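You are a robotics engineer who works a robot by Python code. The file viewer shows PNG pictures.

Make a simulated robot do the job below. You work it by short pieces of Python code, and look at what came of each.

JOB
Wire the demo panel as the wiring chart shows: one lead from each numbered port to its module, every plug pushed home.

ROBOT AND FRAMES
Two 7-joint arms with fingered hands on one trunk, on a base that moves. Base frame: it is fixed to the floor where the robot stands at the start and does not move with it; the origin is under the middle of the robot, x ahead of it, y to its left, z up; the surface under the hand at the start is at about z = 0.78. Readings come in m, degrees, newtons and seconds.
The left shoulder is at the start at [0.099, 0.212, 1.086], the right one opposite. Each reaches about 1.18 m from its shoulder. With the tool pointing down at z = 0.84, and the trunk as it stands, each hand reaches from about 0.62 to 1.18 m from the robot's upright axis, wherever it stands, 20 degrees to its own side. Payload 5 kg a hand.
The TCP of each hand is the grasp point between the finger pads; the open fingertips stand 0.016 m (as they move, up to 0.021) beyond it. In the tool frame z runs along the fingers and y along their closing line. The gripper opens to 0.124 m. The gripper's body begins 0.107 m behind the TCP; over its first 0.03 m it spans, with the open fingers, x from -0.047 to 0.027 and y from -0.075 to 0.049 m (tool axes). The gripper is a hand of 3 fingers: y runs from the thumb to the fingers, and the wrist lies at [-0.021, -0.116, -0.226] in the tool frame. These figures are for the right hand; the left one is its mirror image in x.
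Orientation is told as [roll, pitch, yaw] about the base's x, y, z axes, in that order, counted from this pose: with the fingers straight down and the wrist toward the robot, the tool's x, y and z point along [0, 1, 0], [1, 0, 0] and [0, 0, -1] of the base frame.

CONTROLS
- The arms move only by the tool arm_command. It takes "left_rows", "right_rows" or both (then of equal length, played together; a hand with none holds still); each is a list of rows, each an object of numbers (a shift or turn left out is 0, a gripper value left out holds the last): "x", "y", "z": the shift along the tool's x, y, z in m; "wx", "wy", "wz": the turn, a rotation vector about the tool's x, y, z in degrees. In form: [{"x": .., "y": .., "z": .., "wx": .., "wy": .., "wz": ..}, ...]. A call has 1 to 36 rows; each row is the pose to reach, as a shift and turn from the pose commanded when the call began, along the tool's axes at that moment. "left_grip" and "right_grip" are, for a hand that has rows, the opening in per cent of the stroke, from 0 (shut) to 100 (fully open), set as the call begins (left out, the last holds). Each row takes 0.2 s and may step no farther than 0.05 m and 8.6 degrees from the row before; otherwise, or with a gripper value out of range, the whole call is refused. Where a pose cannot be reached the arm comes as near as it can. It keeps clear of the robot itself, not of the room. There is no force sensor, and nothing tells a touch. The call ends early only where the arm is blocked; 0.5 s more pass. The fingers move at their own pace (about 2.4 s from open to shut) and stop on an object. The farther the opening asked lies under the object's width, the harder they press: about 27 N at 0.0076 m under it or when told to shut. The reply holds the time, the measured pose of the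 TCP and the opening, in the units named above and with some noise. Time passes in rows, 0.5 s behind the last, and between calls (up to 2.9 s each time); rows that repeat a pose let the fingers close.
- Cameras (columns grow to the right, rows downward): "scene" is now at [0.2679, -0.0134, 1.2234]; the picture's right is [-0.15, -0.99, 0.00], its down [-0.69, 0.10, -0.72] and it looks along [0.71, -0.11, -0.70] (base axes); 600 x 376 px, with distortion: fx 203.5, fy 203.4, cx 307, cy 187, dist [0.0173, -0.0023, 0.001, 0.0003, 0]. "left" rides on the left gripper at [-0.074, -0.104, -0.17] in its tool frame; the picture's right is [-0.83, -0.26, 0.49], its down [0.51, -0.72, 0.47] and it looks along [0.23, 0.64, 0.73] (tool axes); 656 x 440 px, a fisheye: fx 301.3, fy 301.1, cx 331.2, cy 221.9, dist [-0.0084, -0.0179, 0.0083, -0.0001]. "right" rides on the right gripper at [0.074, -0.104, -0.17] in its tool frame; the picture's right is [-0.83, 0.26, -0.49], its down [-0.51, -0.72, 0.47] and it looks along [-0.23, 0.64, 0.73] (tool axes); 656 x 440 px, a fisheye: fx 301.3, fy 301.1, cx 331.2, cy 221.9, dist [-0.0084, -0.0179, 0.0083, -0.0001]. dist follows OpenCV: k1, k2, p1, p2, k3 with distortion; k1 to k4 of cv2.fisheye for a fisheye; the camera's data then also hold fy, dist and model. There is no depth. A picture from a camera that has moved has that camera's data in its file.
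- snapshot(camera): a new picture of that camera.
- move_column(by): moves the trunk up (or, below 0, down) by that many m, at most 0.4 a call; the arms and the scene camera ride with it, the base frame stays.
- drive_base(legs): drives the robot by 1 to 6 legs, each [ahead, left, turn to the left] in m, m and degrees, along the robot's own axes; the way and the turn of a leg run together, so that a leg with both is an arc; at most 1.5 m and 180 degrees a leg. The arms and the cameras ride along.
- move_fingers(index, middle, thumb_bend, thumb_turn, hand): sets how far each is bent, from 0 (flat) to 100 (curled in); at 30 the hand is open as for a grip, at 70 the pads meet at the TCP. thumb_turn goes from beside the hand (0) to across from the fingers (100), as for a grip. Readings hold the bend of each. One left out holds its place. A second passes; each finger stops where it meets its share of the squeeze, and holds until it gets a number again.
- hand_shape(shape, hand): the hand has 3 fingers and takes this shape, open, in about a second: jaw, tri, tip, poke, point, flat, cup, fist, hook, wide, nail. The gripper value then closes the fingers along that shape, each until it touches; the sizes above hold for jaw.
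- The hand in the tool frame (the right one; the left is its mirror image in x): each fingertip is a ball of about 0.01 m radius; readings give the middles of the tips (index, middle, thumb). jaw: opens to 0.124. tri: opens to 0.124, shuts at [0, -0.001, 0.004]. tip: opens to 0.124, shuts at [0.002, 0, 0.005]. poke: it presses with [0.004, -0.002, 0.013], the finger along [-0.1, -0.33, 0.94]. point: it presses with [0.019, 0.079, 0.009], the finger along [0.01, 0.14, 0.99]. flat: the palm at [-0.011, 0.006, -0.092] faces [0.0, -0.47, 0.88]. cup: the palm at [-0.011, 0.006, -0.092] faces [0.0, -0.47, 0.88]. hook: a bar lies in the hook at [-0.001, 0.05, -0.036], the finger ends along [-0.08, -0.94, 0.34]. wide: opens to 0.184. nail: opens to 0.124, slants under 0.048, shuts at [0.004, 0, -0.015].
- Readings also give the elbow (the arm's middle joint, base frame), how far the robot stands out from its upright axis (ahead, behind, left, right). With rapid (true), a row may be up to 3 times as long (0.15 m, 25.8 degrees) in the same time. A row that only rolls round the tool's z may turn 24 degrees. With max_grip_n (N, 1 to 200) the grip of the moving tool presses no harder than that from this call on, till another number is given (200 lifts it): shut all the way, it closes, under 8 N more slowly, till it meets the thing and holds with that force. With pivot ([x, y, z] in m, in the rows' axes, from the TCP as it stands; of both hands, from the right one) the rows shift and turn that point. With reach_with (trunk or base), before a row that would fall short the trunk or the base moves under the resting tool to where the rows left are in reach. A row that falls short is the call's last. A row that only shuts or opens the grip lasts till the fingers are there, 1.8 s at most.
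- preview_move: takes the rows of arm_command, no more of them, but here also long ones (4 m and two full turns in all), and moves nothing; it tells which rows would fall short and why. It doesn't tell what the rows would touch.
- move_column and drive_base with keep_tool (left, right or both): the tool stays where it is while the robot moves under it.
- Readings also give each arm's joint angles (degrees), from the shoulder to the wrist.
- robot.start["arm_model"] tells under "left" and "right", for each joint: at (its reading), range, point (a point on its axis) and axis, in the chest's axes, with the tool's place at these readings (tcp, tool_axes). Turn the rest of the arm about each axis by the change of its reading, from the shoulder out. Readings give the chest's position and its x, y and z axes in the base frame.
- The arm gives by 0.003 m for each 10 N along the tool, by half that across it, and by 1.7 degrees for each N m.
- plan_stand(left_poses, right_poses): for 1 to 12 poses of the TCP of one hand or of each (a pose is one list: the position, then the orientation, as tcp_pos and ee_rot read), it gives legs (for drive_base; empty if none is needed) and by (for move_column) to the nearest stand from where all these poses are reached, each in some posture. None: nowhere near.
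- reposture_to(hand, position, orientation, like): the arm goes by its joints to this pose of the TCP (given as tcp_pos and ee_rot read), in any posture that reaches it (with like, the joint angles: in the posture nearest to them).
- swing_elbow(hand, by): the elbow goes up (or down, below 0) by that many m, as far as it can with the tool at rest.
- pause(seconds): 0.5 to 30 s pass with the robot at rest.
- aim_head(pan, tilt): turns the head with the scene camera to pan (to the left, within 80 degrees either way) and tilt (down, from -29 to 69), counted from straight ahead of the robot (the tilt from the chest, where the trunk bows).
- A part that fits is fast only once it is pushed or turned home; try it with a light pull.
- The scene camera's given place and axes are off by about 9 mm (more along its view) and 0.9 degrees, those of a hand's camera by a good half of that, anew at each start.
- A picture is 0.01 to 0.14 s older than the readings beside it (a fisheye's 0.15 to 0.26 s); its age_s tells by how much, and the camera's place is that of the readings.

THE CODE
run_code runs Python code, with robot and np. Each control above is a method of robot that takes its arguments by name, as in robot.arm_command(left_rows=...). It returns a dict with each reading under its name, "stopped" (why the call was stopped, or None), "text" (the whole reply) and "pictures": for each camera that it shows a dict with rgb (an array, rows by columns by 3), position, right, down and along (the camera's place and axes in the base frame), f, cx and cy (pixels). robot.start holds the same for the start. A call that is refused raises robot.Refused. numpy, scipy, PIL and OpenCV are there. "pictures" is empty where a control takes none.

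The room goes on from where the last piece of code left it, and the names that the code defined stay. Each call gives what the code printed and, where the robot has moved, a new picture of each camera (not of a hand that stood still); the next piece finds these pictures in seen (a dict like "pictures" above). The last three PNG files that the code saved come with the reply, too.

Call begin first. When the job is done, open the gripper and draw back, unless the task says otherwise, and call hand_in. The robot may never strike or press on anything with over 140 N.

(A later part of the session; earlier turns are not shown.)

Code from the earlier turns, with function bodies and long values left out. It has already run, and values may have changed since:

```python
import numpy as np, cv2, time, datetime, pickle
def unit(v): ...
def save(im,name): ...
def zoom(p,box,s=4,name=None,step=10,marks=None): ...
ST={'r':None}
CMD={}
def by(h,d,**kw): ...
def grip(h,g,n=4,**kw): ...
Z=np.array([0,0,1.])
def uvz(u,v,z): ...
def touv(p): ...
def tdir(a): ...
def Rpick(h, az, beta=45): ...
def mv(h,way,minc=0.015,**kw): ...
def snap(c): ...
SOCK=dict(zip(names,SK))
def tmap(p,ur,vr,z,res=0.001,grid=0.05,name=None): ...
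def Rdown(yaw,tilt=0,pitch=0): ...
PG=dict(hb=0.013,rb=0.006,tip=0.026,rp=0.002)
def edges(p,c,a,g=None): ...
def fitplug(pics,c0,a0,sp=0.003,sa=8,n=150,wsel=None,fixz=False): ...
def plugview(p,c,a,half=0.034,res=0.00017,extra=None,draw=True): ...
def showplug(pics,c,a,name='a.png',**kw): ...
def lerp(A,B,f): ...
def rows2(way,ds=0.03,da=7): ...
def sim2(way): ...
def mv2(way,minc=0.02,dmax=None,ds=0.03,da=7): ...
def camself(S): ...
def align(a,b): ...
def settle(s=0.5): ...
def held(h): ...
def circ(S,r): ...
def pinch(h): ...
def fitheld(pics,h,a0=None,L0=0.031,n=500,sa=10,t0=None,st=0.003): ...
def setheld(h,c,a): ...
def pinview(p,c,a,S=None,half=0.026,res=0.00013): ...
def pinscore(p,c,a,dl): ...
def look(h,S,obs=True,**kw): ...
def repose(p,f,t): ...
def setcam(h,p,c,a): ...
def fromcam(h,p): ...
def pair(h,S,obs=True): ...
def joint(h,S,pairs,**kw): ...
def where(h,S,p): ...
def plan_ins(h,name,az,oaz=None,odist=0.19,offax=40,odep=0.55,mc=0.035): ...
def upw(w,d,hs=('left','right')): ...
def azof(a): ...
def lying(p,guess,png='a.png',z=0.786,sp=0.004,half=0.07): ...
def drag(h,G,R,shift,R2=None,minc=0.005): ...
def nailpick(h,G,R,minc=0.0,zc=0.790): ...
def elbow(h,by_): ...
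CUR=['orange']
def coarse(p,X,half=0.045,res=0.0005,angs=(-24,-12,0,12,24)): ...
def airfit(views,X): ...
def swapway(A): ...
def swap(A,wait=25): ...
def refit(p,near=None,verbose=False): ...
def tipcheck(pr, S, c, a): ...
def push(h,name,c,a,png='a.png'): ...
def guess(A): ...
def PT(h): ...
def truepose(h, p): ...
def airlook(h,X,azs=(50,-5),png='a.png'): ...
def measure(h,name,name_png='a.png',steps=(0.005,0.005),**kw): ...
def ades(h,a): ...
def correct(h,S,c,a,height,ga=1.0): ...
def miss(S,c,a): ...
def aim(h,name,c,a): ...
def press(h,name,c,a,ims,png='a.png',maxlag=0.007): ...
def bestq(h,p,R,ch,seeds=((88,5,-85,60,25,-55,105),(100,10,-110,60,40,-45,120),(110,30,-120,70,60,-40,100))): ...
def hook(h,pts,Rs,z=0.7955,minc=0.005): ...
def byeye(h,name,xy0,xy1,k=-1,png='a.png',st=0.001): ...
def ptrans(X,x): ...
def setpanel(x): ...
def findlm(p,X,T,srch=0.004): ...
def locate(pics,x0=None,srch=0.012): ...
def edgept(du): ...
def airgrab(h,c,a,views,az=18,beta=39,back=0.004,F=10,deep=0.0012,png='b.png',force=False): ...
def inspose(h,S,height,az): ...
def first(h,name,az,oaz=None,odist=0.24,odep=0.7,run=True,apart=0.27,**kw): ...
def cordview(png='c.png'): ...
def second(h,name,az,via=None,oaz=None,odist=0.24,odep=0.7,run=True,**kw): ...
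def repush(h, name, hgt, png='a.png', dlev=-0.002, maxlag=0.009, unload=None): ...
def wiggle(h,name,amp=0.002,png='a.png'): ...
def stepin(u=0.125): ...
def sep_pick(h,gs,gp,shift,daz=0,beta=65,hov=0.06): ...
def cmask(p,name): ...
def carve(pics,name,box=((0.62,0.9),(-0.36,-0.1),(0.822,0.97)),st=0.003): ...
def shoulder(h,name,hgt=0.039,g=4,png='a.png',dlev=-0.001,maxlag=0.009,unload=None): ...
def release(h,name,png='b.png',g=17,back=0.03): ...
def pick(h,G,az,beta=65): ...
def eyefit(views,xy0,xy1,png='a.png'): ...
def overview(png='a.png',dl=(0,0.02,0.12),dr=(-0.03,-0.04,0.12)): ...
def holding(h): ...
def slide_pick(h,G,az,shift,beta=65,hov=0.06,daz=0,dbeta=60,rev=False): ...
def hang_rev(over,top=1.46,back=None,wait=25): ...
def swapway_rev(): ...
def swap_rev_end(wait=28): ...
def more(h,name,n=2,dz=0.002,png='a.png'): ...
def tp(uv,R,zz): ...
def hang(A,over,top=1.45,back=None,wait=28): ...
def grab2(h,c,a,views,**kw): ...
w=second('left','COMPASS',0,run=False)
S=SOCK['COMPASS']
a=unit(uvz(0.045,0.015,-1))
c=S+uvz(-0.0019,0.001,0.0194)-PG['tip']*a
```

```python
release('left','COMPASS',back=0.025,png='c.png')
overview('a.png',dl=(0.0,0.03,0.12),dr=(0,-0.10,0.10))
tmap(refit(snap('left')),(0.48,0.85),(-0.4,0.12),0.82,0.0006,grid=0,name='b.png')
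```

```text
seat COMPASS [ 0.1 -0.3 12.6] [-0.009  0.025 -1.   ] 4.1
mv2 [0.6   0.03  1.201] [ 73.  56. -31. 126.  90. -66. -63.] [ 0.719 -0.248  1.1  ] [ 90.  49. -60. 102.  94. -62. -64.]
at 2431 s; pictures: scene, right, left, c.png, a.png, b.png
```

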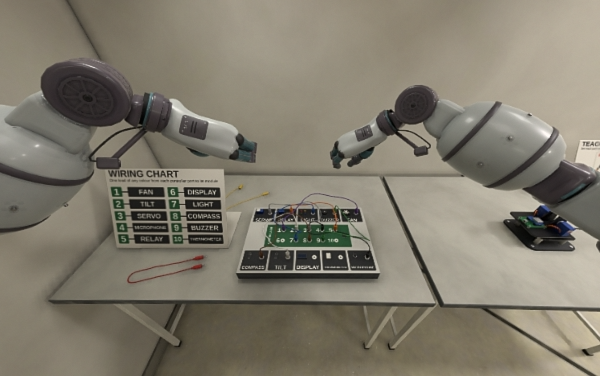

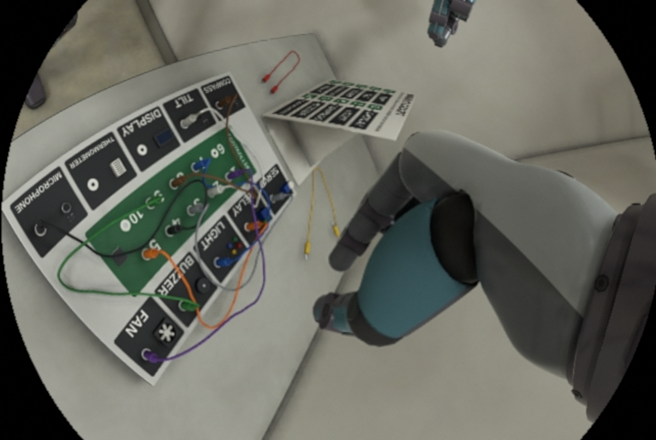

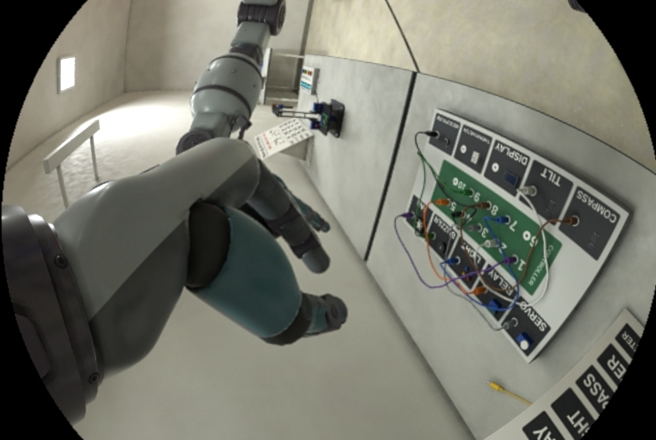

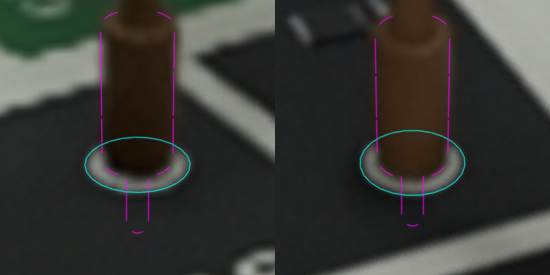

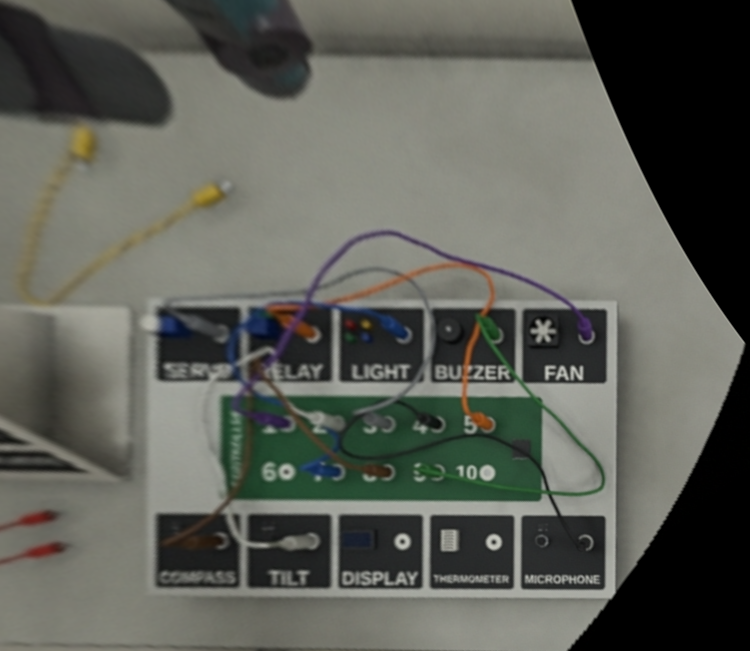

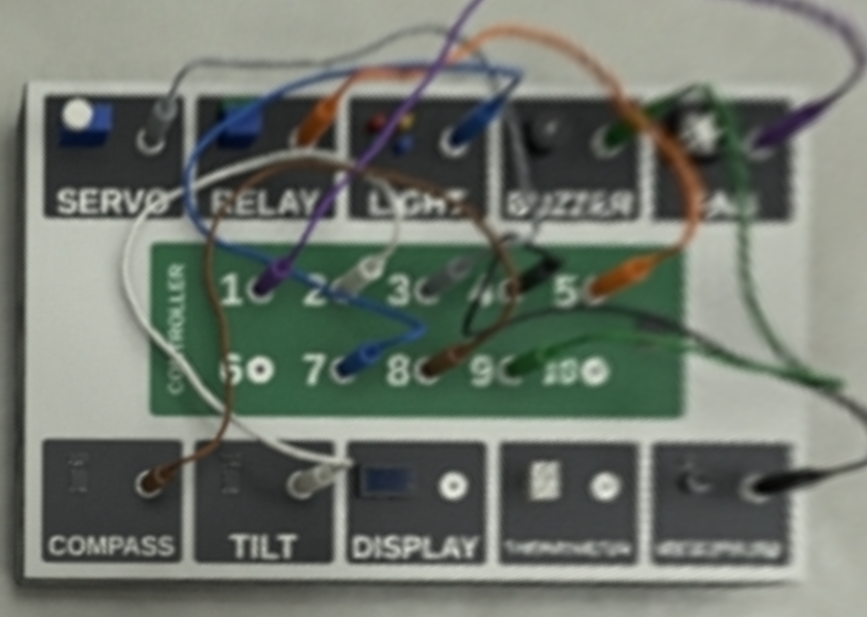

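```python
CUR[0]='yellow'
mv('right',(uvz(0.75,-0.20,1.12),Rdown(30)),quiet=True,minc=0.005)
stepin()
mv('right',[(uvz(0.88,-0.05,1.08),Rdown(30))],quiet=True,minc=0.01)
dz=1.2-ST['r']['right_elbow'][2]
if dz>0.02: elbow('right',dz)
G=uvz(0.932,0.078,0.786)
mv('right',(G+0.10*Z-0.06*tdir(115),Rpick('right',115,66)),quiet=True,minc=0.01)
dz=1.14-ST['r']['right_elbow'][2]
if dz>0.02: elbow('right',dz)
settle(); A=snap('right')
(Gy,azy),=lying(A,[(0.932,0.078,-62)],png='a.png',sp=0.003,half=0.06)
```

```text
elbow [0.273 0.462 1.122] [ 70.5  52.  -17.5 139.8  84.7 -72.  -51.9] [-0.1 -0.5 -1.9]
base [ 0.122 -0.114 -0.5  ]
elbow [ 0.611 -0.458  1.141] [ 91.7  19.6 -83.8  73.3  72.1 -40.8  36.2] [ 2.5 -1.4  1.1]
plug [0.9311 0.0765 0.786 ] -62.3 4.4
at 2444 s; pictures: scene, right, left, a.png
```

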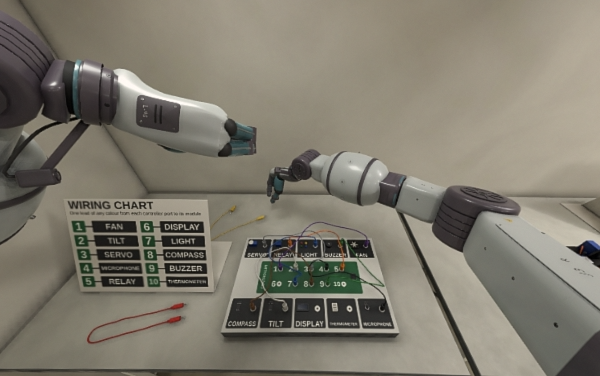

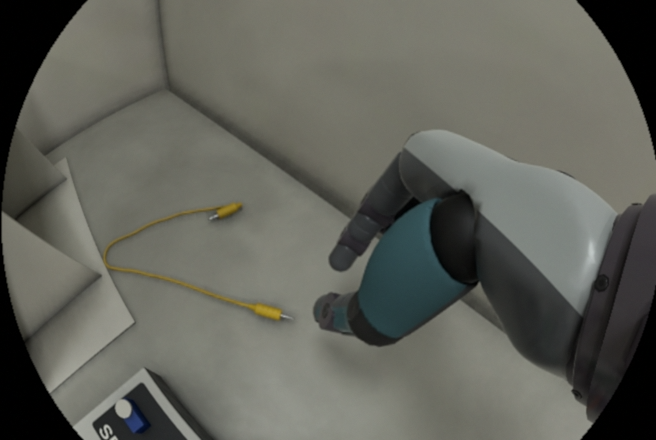

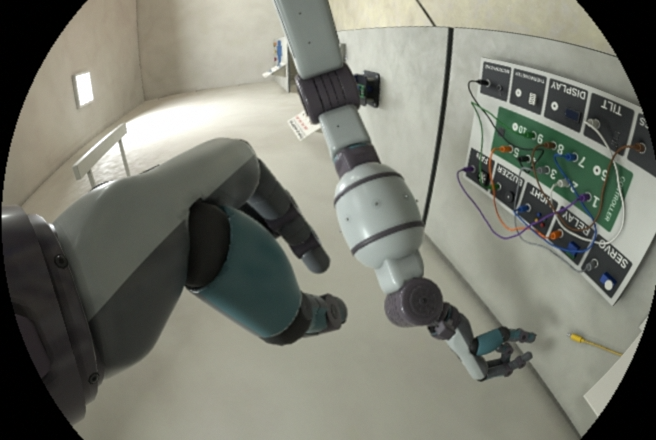

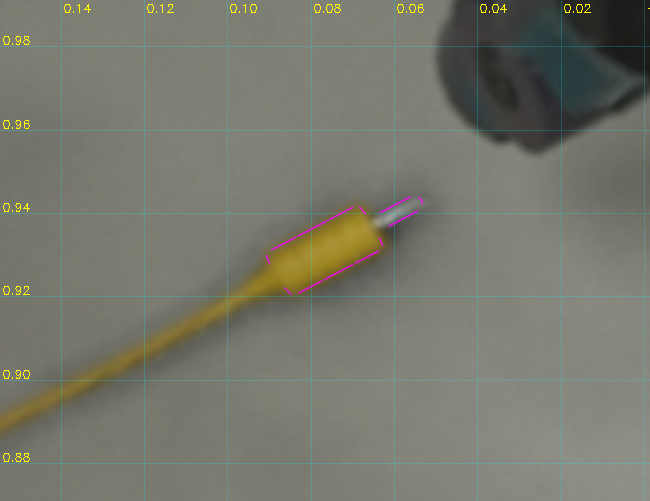

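```python
pick('right',Gy,azy+180,beta=66)
mv('right',(uvz(0.98,-0.06,0.88),Rpick('right',105,70)),ds=0.01,quiet=True,minc=0.01); holding('right')
```

```text
tips [[0.95, 0.0863, 0.7892], [0.9132, 0.0635, 0.7926]]
pick w 0.0056 0.0044 [[0.0058, 0.0107, -0.0142], [0.0028, -0.0146, -0.017]]
at 2460 s; pictures: scene, right, b.png
```

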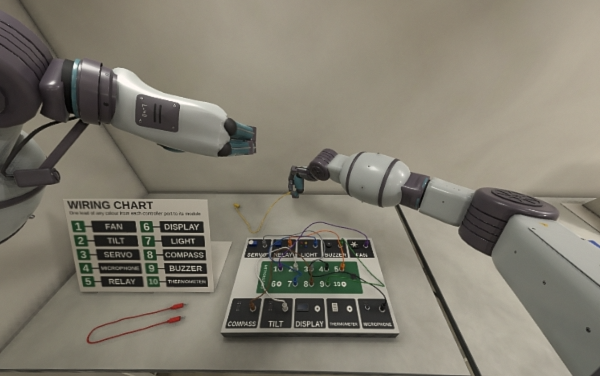

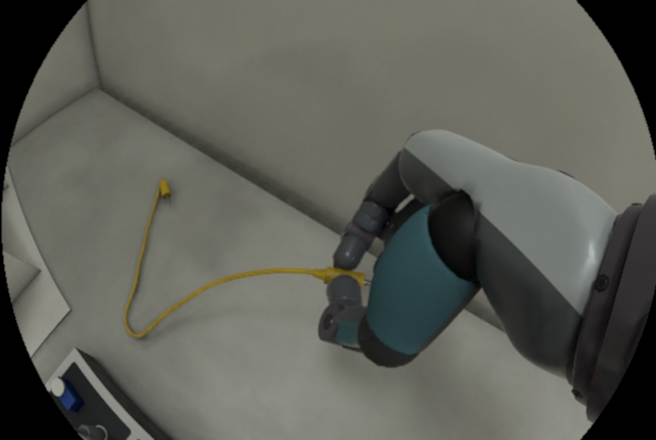

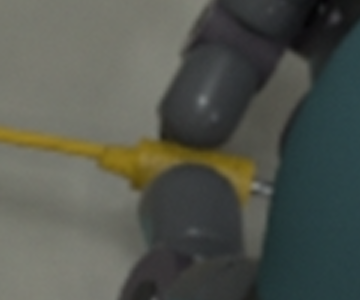

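```python
X=hang_rev((0.93,0.0),back=-0.04,wait=28)
c,a,views=airlook('left',X+0.01*Z)
save(np.hstack([zoom(p,(280,240,440,400),3,step=20) for p in views]),'b.png')
```

```text
base [-0.041 -0.118 -0.3  ]
hang [ 0.7162 -0.1171  1.0082] [-0.005  0.02  -1.   ] 5.94 coarse [1.7, 1.5] [array([ 0.1, -0.1]), array([-0.1, -0. ])] moved [ 9. 10. -4.]
at 2516 s; pictures: scene, right, left, a.png, b.png
```

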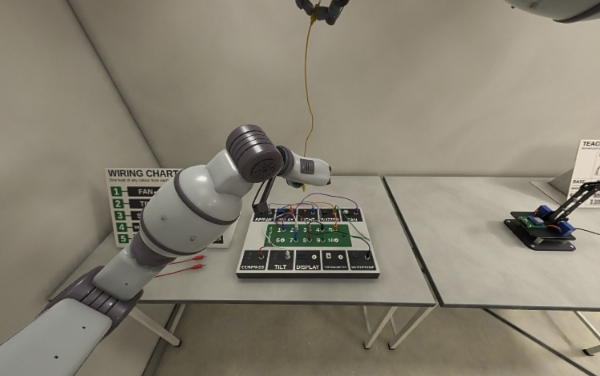

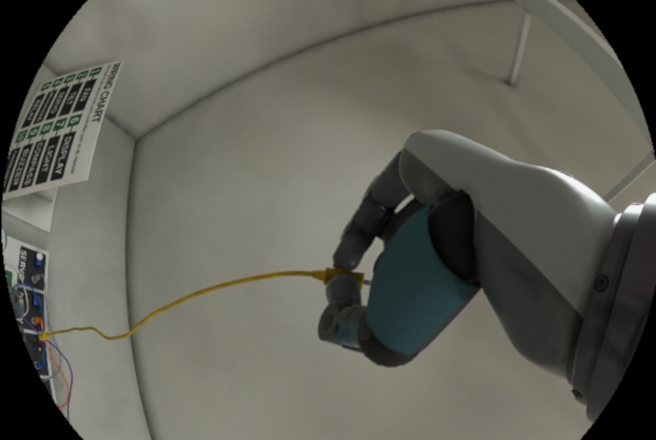

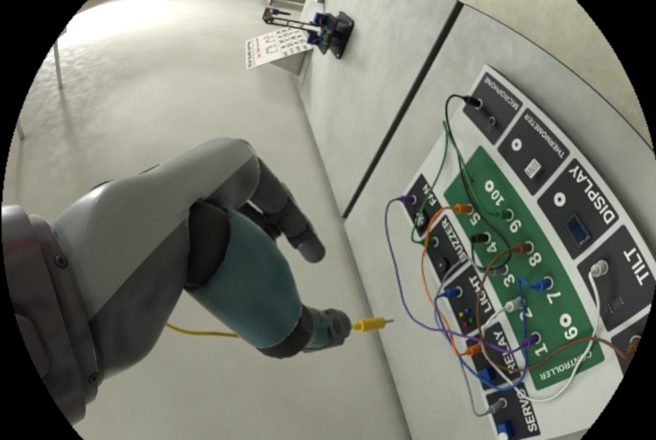

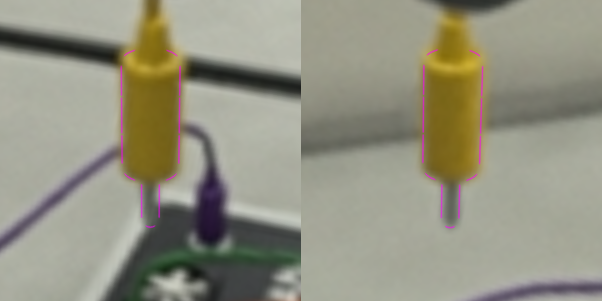

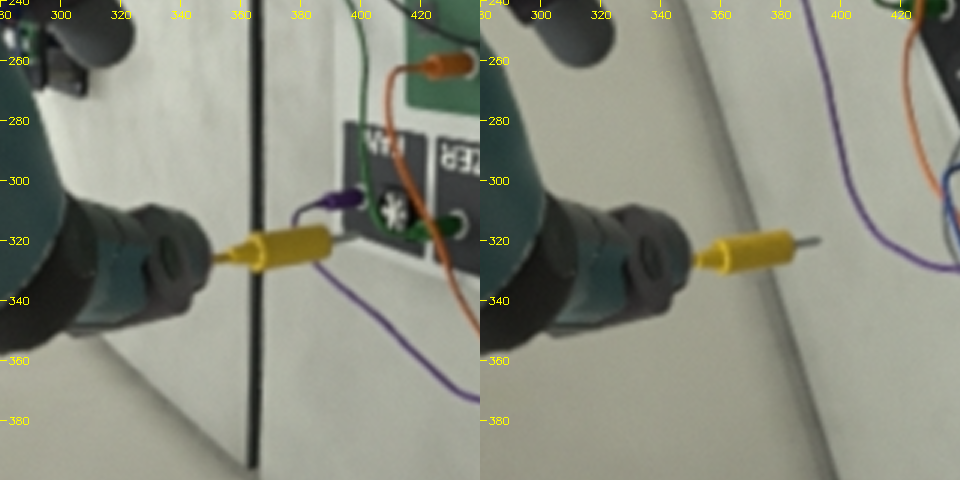

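```python
grab2('left',c,a,views)
mv2(swapway_rev(),minc=0.012,dmax=0.445); holding('left'); holding('right')
X=swap_rev_end()
c,a,views=airlook('right',X+0.006*Z)
```

```text
plug not where expected [-2.1 -2.   0.6] beta 39
hang [ 0.7137 -0.1196  1.0078] [-0.012  0.005 -1.   ] 5.84 coarse [1.6, 1.7] [array([-0.3,  0.1]), array([0.3, 0. ])] moved [-3. -2. -4.]
grab left beta 39 seen off [-0.1 -0.3  0.4] err [-0.2  0.4 -0.3] [[-0.0033, 0.0116, 0.0052], [-0.0005, -0.0155, 0.0028]]
mv2 [ 0.74  -0.11   1.412] [ 103.   20.  -32.   67.  120. -101. -118.] [ 0.72  -0.161  1.036] [ 89.  50. -78.  96. 117. -26.  24.]
guess [ 0.723 -0.127  1.018] [ 0.687 -0.113  1.025] 0.9
hang [ 0.6852 -0.1177  1.0284] [ 0.021 -0.032 -0.999] 5.37 coarse [1.8, 1.3] [array([-0., -0.]), array([ 0., -0.])] moved [-2. -5. -3.]
at 2610 s; pictures: scene, right, left, b.png, a.png
```

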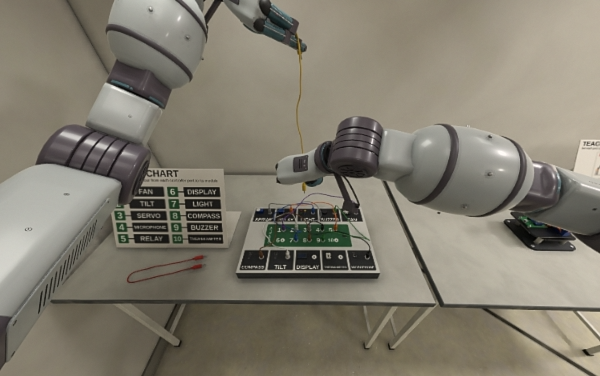

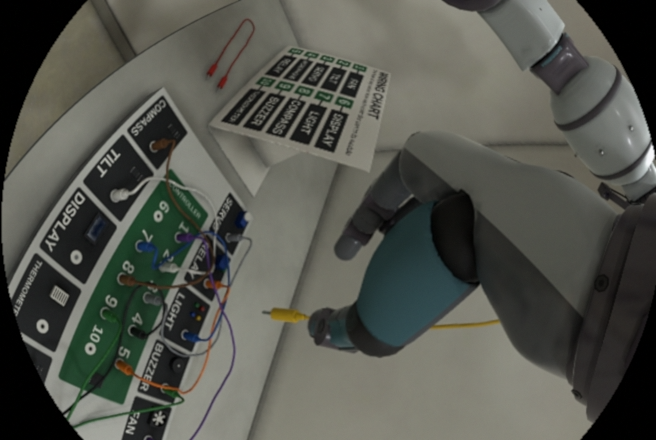

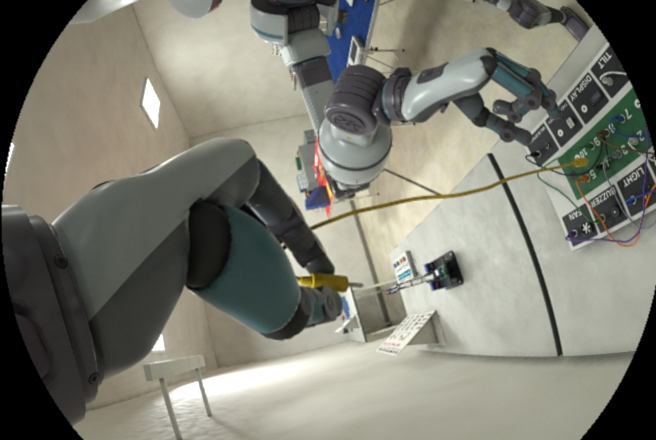

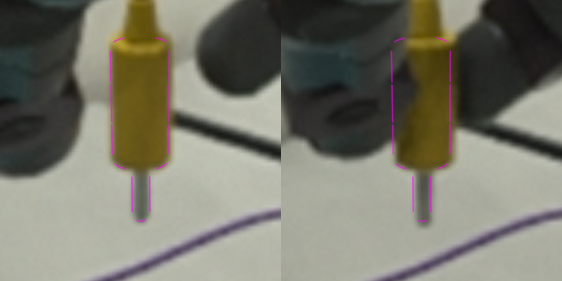

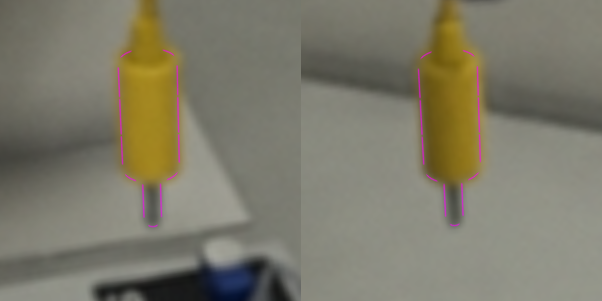

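```python
print(touv(ST['r']['right_elbow']).round(3))
dz=1.10-ST['r']['right_elbow'][2]
if dz<-0.03: elbow('right',dz)
grab2('right',c,a,views,az=18)
w=first('left','6',0,run=False)
for x in w: print({k:touv(v[0]).round(3).tolist() for k,v in x.items()})
```

```text
[ 0.373 -0.638  1.216]
elbow [ 0.363 -0.603  1.114] [ 81.7  38.1 -57.1 126.1  48.2 -68.4 -22. ] [-1.3 -0.9 -1.2]
grab right beta 39 seen off [ 0.1 -0.   0. ] err [-0.2 -0.1 -0.1] [[0.0027, 0.012, 0.0048], [0.0003, -0.0149, 0.003]]
ins [ 46.  45. -39. 117.  58. -44. -55.] 0.0 {'table': (0.105, 'cam'), 'panel': (0.058, 'flange'), 'camself': (0.065, 'cam')}
view right cost 0.000 dist 0.241 dir [ 0.34  0.74 -0.57] incam [-0.64 -0.    0.77] clear 0.035 [ 57.  35. -46. 106.  70. -25. -58.]
obs tcp [ 0.714 -0.085  0.974]
{'clear': 0.017, 'what': 'left camself:cam row 3', 'ikerr': 0.0001, 'jm': {'left': 16, 'right': 33}, 'dmax': 0.351, 'ql': [47.0, 46.0, -41.0, 117.0, 58.0, -43.0, -54.0], 'qr': [62.0, 38.0, -53.0, 106.0, 70.0, -21.0, -53.0]}
{'left': [0.72, 0.02, 1.22], 'right': [0.72, -0.24, 1.08]}
{'left': [0.721, 0.099, 1.08], 'right': [0.721, -0.221, 1.06]}
{'left': [0.627, -0.036, 0.996], 'right': [0.714, -0.135, 1.064]}
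{'left': [0.627, -0.036, 0.886], 'right': [0.714, -0.085, 0.974]}
at 2625 s; pictures: scene, right, b.png
```

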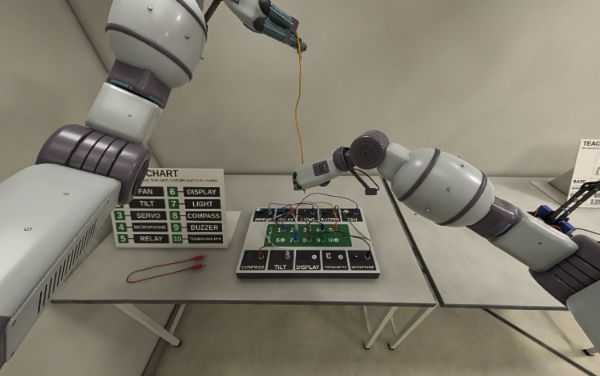

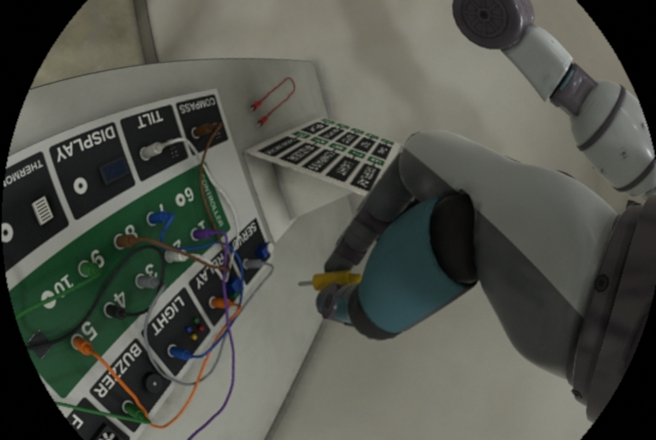

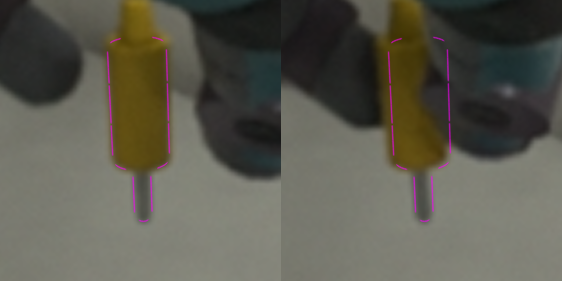

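```python
mv2(w[:3],dmax=0.42,minc=0.008)
cordview('a.png')
```

```text
mv2 [ 0.626 -0.036  0.996] [ 54.  47. -37. 123.  61. -52. -47.] [ 0.713 -0.135  1.064] [ 66.  44. -49. 111.  75. -26. -51.]
at 2630 s; pictures: scene, right, left, a.png
```

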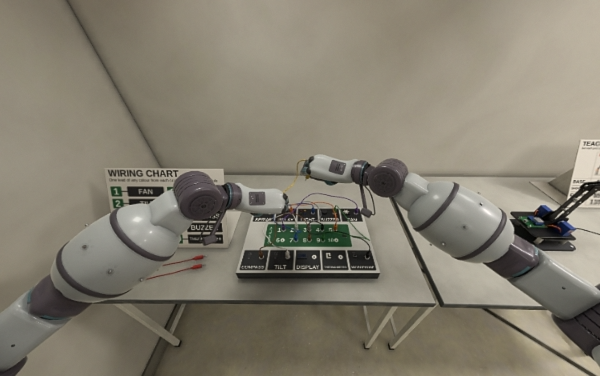

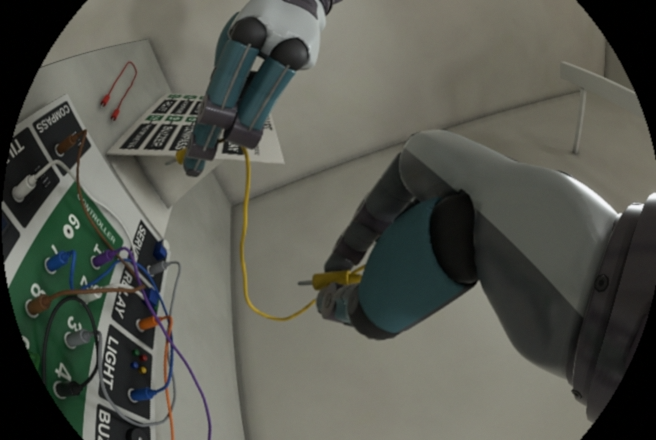

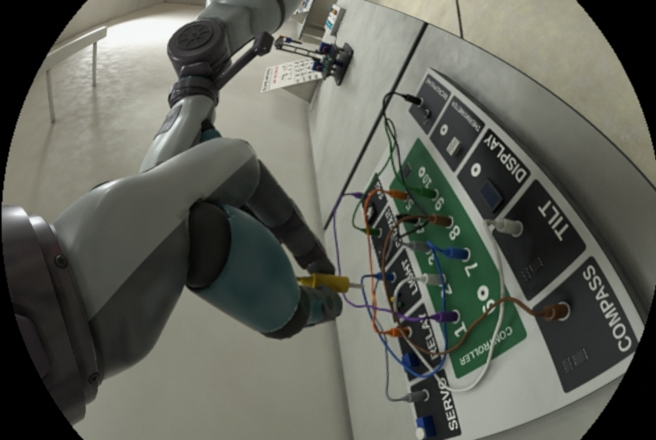

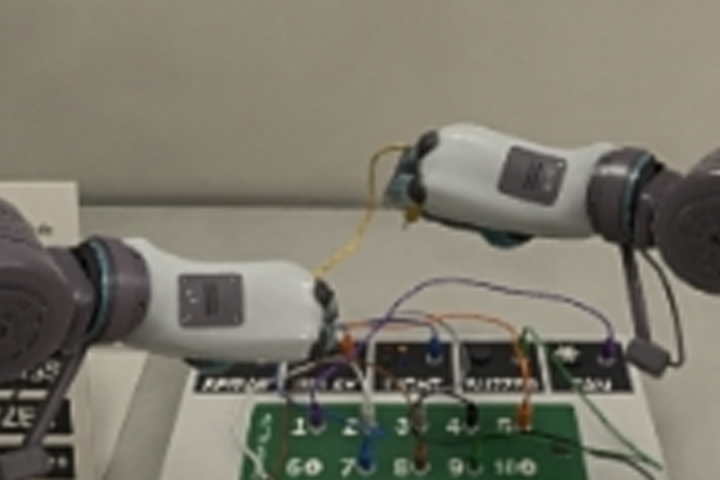

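```python
mv2(w[3:],dmax=0.42,minc=0.008)
c,a=measure('left','6')
```

```text
mv2 [ 0.626 -0.037  0.886] [ 46.  46. -41. 117.  58. -43. -54.] [ 0.713 -0.085  0.976] [ 61.  38. -52. 106.  70. -21. -54.]
pin [-7.6  4.6 21. ] axis [-0.098  0.098 -0.99 ] s 2.0 [-0.6 -0.8 -1.4 -0.3 -0. ] a_tool [-0.68 -0.25  0.68]
[[-0.0019, 0.0112, 0.0046], [0.0012, -0.0148, 0.0032]] 0.0062
at 2635 s; pictures: scene, right, left, a.png
```

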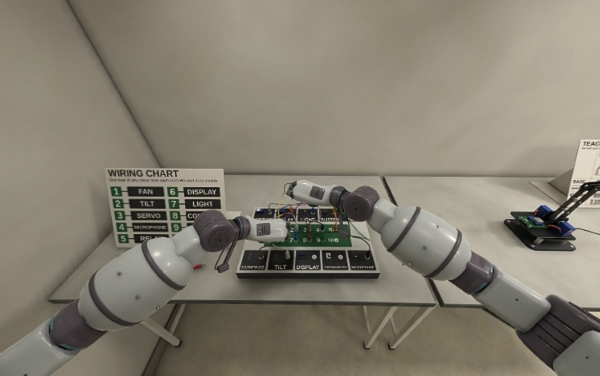

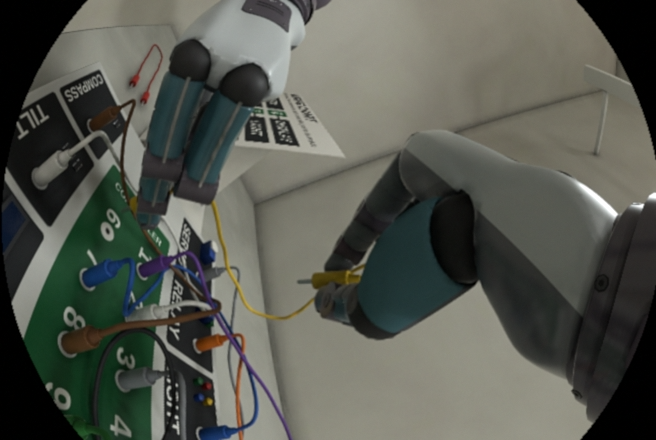

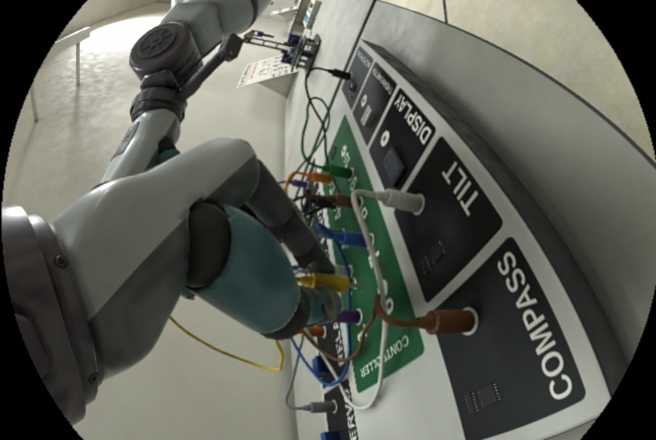

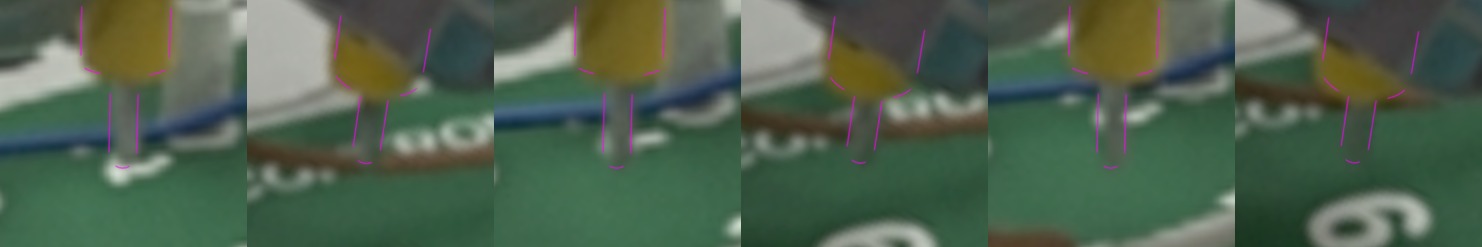

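```python
push('left','6',c,a)
```

```text
tip [-0.8 -0.1  1.4] seen [(-1.6, 0.4), (-0.6, 0.28)] fix [ 0.6 -1.6] axis [-0.04  0.05 -1.  ]
tip [ 0.2 -0.5  0.5] seen [(-0.4, 0.47), (-0.6, 0.25)] fix [ 0.1 -0.2] axis [-0.01 -0.   -1.  ]
tip [0.3 0.3 0.6] seen [(0.6, 0.46), (-0.0, 0.23)] fix [-0.1  0.1] axis [-0.01 -0.01 -1.  ]
[([-0.3, 0.4, -3.6], 0.8, 0.0013), ([-0.5, 0.1, -7.9], 1.5, 0.0016), ([0.1, -0.9, -11.1], 3.4, 0.0032), ([1.1, -1.0, -13.2], 5.2, 0.0048), ([1.4, -1.1, -14.3], 7.1, 0.0057), ([2.0, -1.1, -15.5], 8.0, 0.0066), ([2.6, -1.2, -16.7], 8.7, 0.007), ([2.9, -1.0, -17.8], 9.6, 0.0066)] 0.0006
at 2652 s; pictures: scene, left, a.png
```

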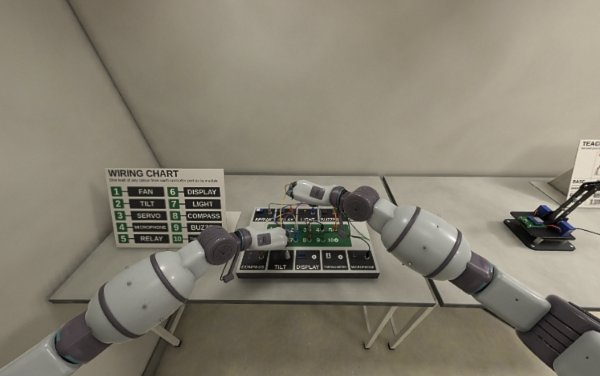

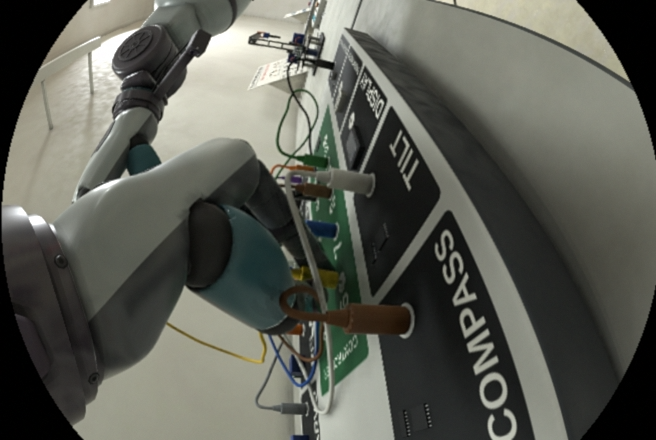

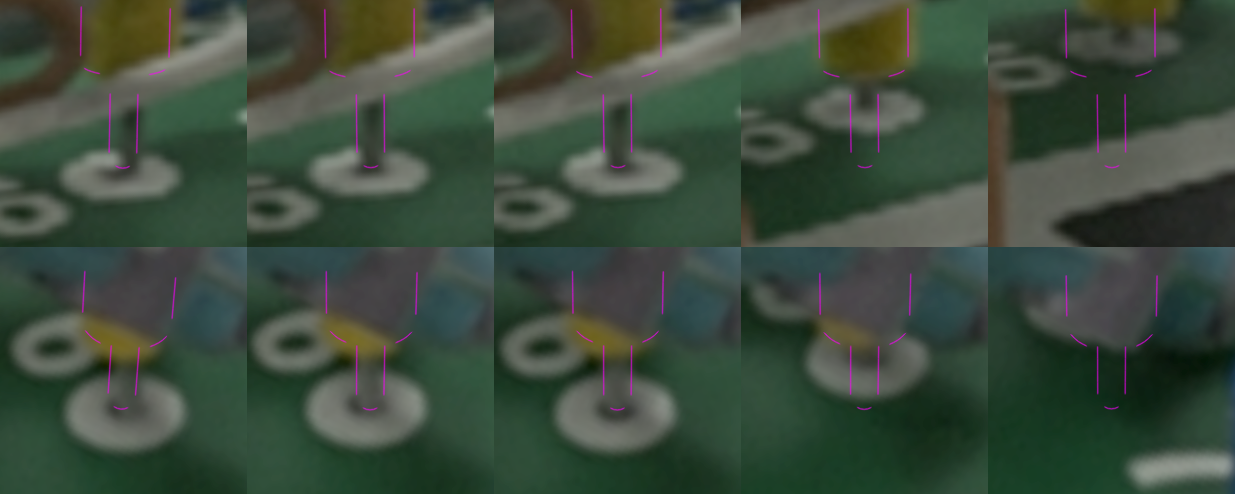

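```python
shoulder('left','6')
```

```text
on shoulder [[-0.0, -11.2, 40.6], [2.8, 10.1, 40.5]]
[([-0.5, 0.7, 37.0], 3.0, 0.023), ([-0.5, 0.2, 29.9], -0.1, 0.027), ([0.3, 0.3, 28.0], 0.9, 0.027), ([0.2, 0.1, 24.8], 0.8, 0.027)]
at 2666 s; pictures: scene, left, a.png
```

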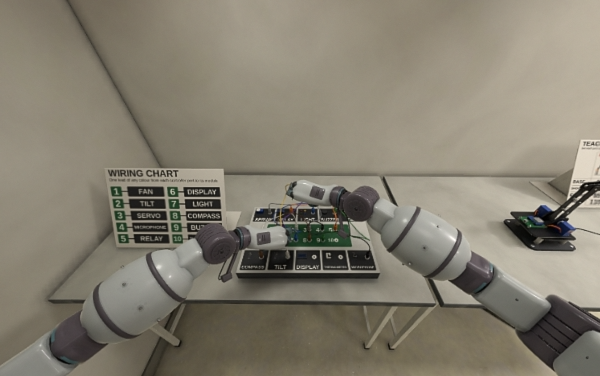

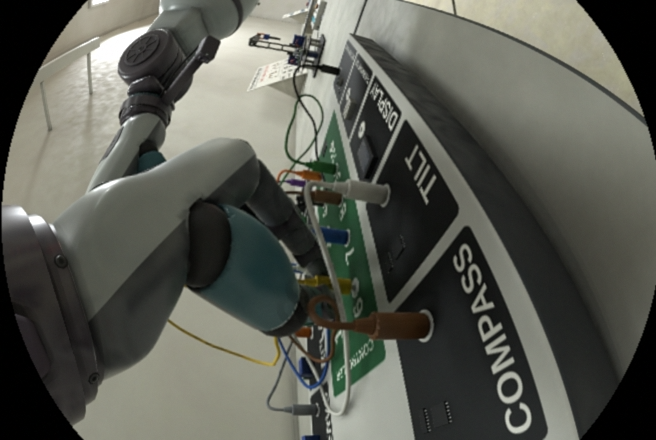

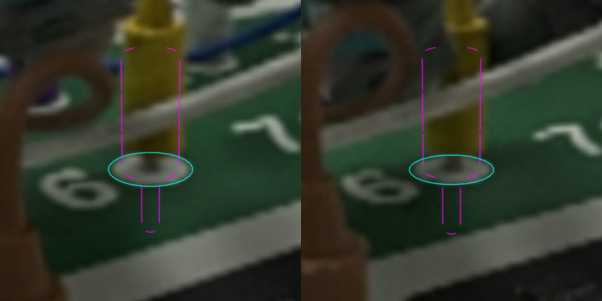

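```python
def squeezepush(h,name,png='a.png',maxlag=0.010,steps=(0.003,0.003,0.002,0.002,0.002,0.002,0.002)):
    S=SOCK[name]
    grip(h,0,n=4,quiet=True,max_grip_n=200); print(ST['r'][h+'_fingertips'][::2])
    z0=truepose(h,refit(snap(h),S))[0][2]; tot=0; log=[]
    for dz in steps:
        by(h,[0,0,-dz],ds=0.002,hold=1,quiet=True); tot+=dz; settle(); p=refit(snap(h),S); t,R=truepose(h,p); lag=t[2]-(z0-tot)
        log.append(((touv(t+R@PT(h)-S)*1000).round(1).tolist(),round(float(lag)*1000,1),ST['r'][h+'_fingertips'][2][0]))
        if lag>maxlag or (lag>0.0075 and z0-t[2]>0.006): break
    print(log); ST['lag']=lag
    save(np.hstack([plugview(q,S+0.012*Z,-Z,0.024,0.00016,extra=[circ(S,0.0085)]) for q in pair(h,S)]),png)
squeezepush('left','6')
```

```text
[[-0.0032, 0.0114, 0.0059], [0.0027, -0.0126, 0.0027]]
[([-0.1, -0.0, 23.6], 2.5, 0.0027), ([-0.0, -0.2, 22.9], 4.8, 0.0039), ([0.2, -0.1, 22.8], 6.7, 0.0039), ([-0.0, -0.1, 18.9], 4.8, 0.0038), ([-0.1, -0.1, 18.4], 6.2, 0.0038), ([-0.6, 0.2, 17.7], 7.6, 0.0048)]
at 2675 s; pictures: scene, left, a.png
```

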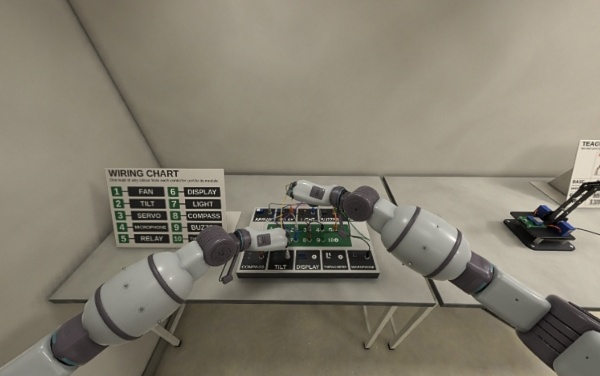

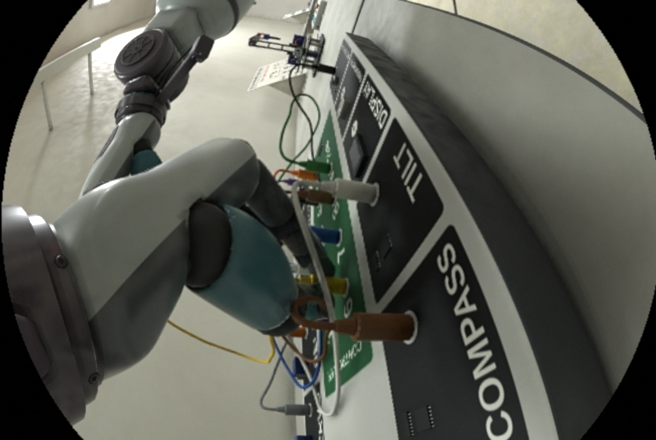

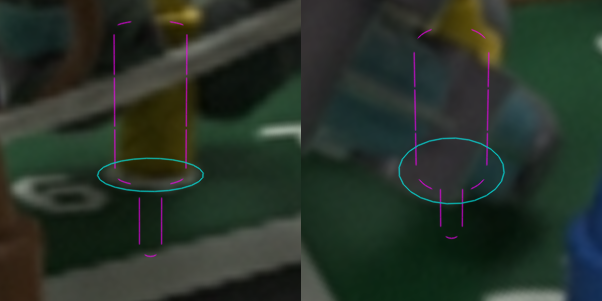

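```python
release('left','6',back=0.02)
w=second('right','DISPLAY',10,run=False)
for x in w: print({k:touv(v[0]).round(3).tolist() for k,v in x.items()})
save(snap('right')['rgb'],'c.png')
```

```text
seat 6 [ 0.2  0.5 12.6] [-0.016 -0.015 -1.   ] 3.7
ins [ 56.  51. -58. 123.  61. -36. -53.] 0.0 {'table': (0.104, 'cam'), 'panel': (0.06, 'thumbb'), 'camself': (0.073, 'cam')}
view left cost 0.003 dist 0.244 dir [ 0.45 -0.69 -0.57] incam [0.65 0.03 0.76] clear 0.035 [ 40.  40. -33. 122.  54. -27. -48.]
obs tcp [ 0.628 -0.1    0.985]
{'clear': 0.061, 'what': 'left camself:cam row 10', 'ikerr': 0.0, 'jm': {'left': 11, 'right': 17}, 'dmax': 0.266, 'ql': [41.0, 41.0, -35.0, 122.0, 53.0, -26.0, -46.0], 'qr': [57.0, 51.0, -58.0, 123.0, 61.0, -35.0, -53.0]}
{'left': [0.577, 0.029, 1.08]}
{'right': [0.557, -0.152, 0.956]}
{'right': [0.557, -0.152, 0.886]}
{'left': [0.628, -0.1, 1.08]}
{'right': [0.557, -0.152, 0.886], 'left': [0.628, -0.1, 0.985]}
at 2681 s; pictures: scene, left, b.png, c.png
```

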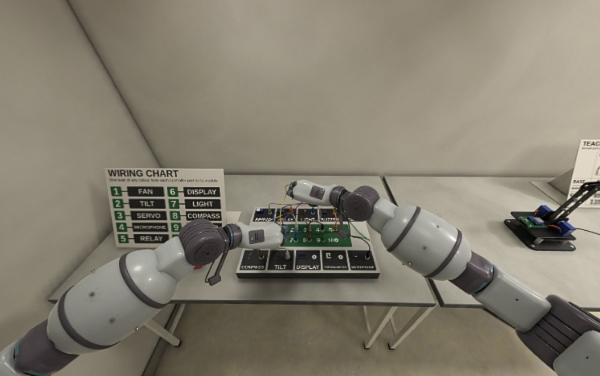

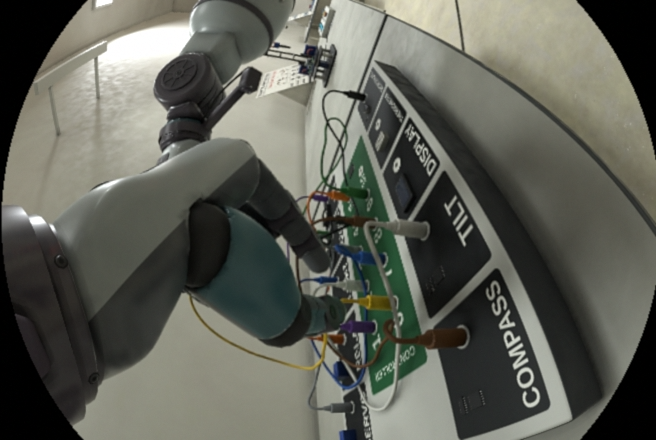

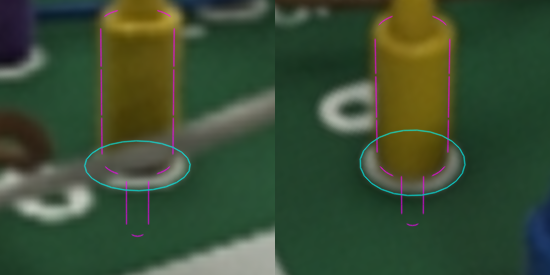

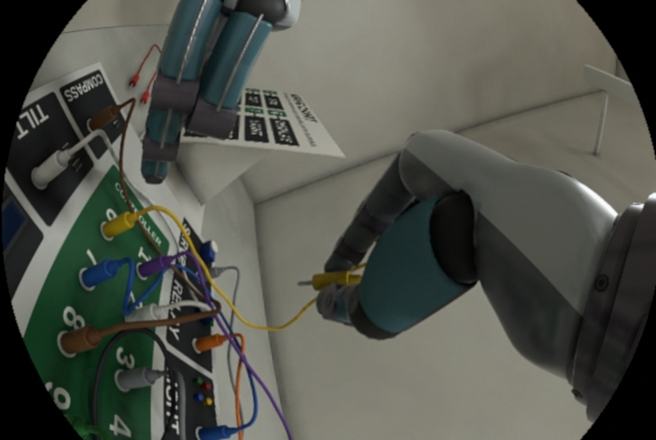

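```python
Rr=w[2]['right'][1]
mv2([{'left':(uvz(0.59,0.03,1.08),CMD['left'][1])},{'right':(uvz(0.69,-0.12,1.04),lerp(CMD['right'],w[2]['right'],0.5)[1])},{'right':(uvz(0.575,-0.152,0.99),Rr)},w[1],w[2]],minc=0.01,ds=0.025)
cordview('a.png')
```

```text
mv2 [0.591 0.028 1.081] [ 52.  60. -29. 131.  72. -47. -48.] [ 0.556 -0.152  0.886] [ 58.  52. -60. 123.  60. -34. -52.]
at 2686 s; pictures: scene, right, left, a.png
```

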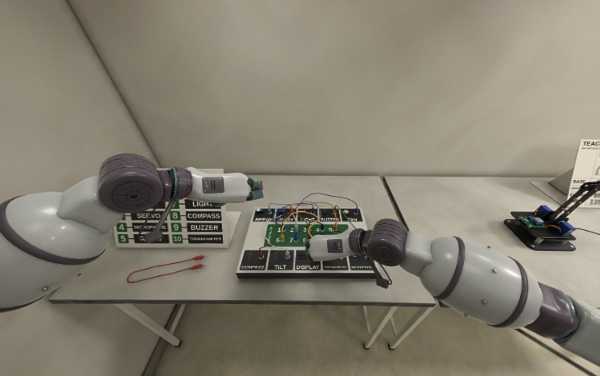

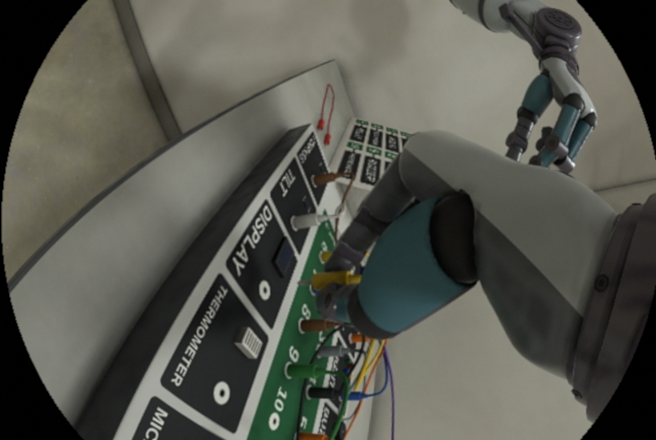

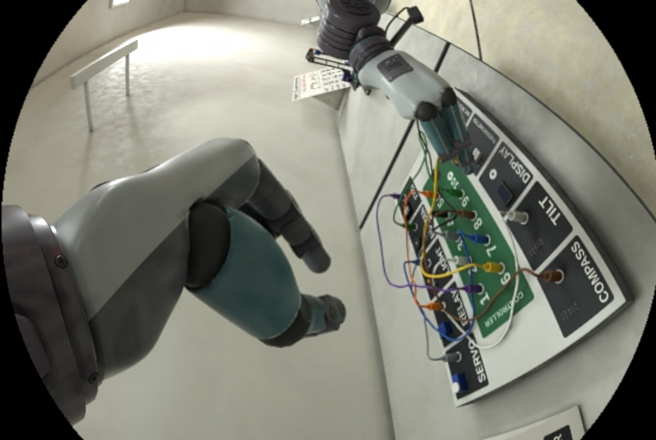

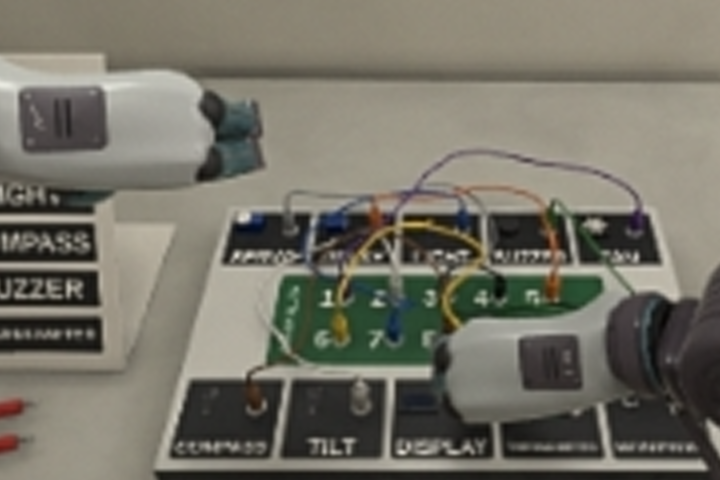

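```python
mv2(w[3:],minc=0.01,ds=0.025)
c,a=measure('right','DISPLAY')
```

```text
mv2 [ 0.627 -0.099  0.986] [ 40.  40. -34. 122.  52. -26. -46.] [ 0.556 -0.152  0.886] [ 58.  52. -60. 123.  60. -35. -51.]
pin [-5.6 -0.5 21.2] axis [-0.05   0.055 -0.997] s 2.8 [ 0.2  0.5  1.1  0.6 -0.7] a_tool [ 0.66 -0.09  0.75]
[[0.003, 0.0115, 0.0052], [-0.0005, -0.0147, 0.0031]] 0.008
at 2691 s; pictures: scene, right, left, a.png
```

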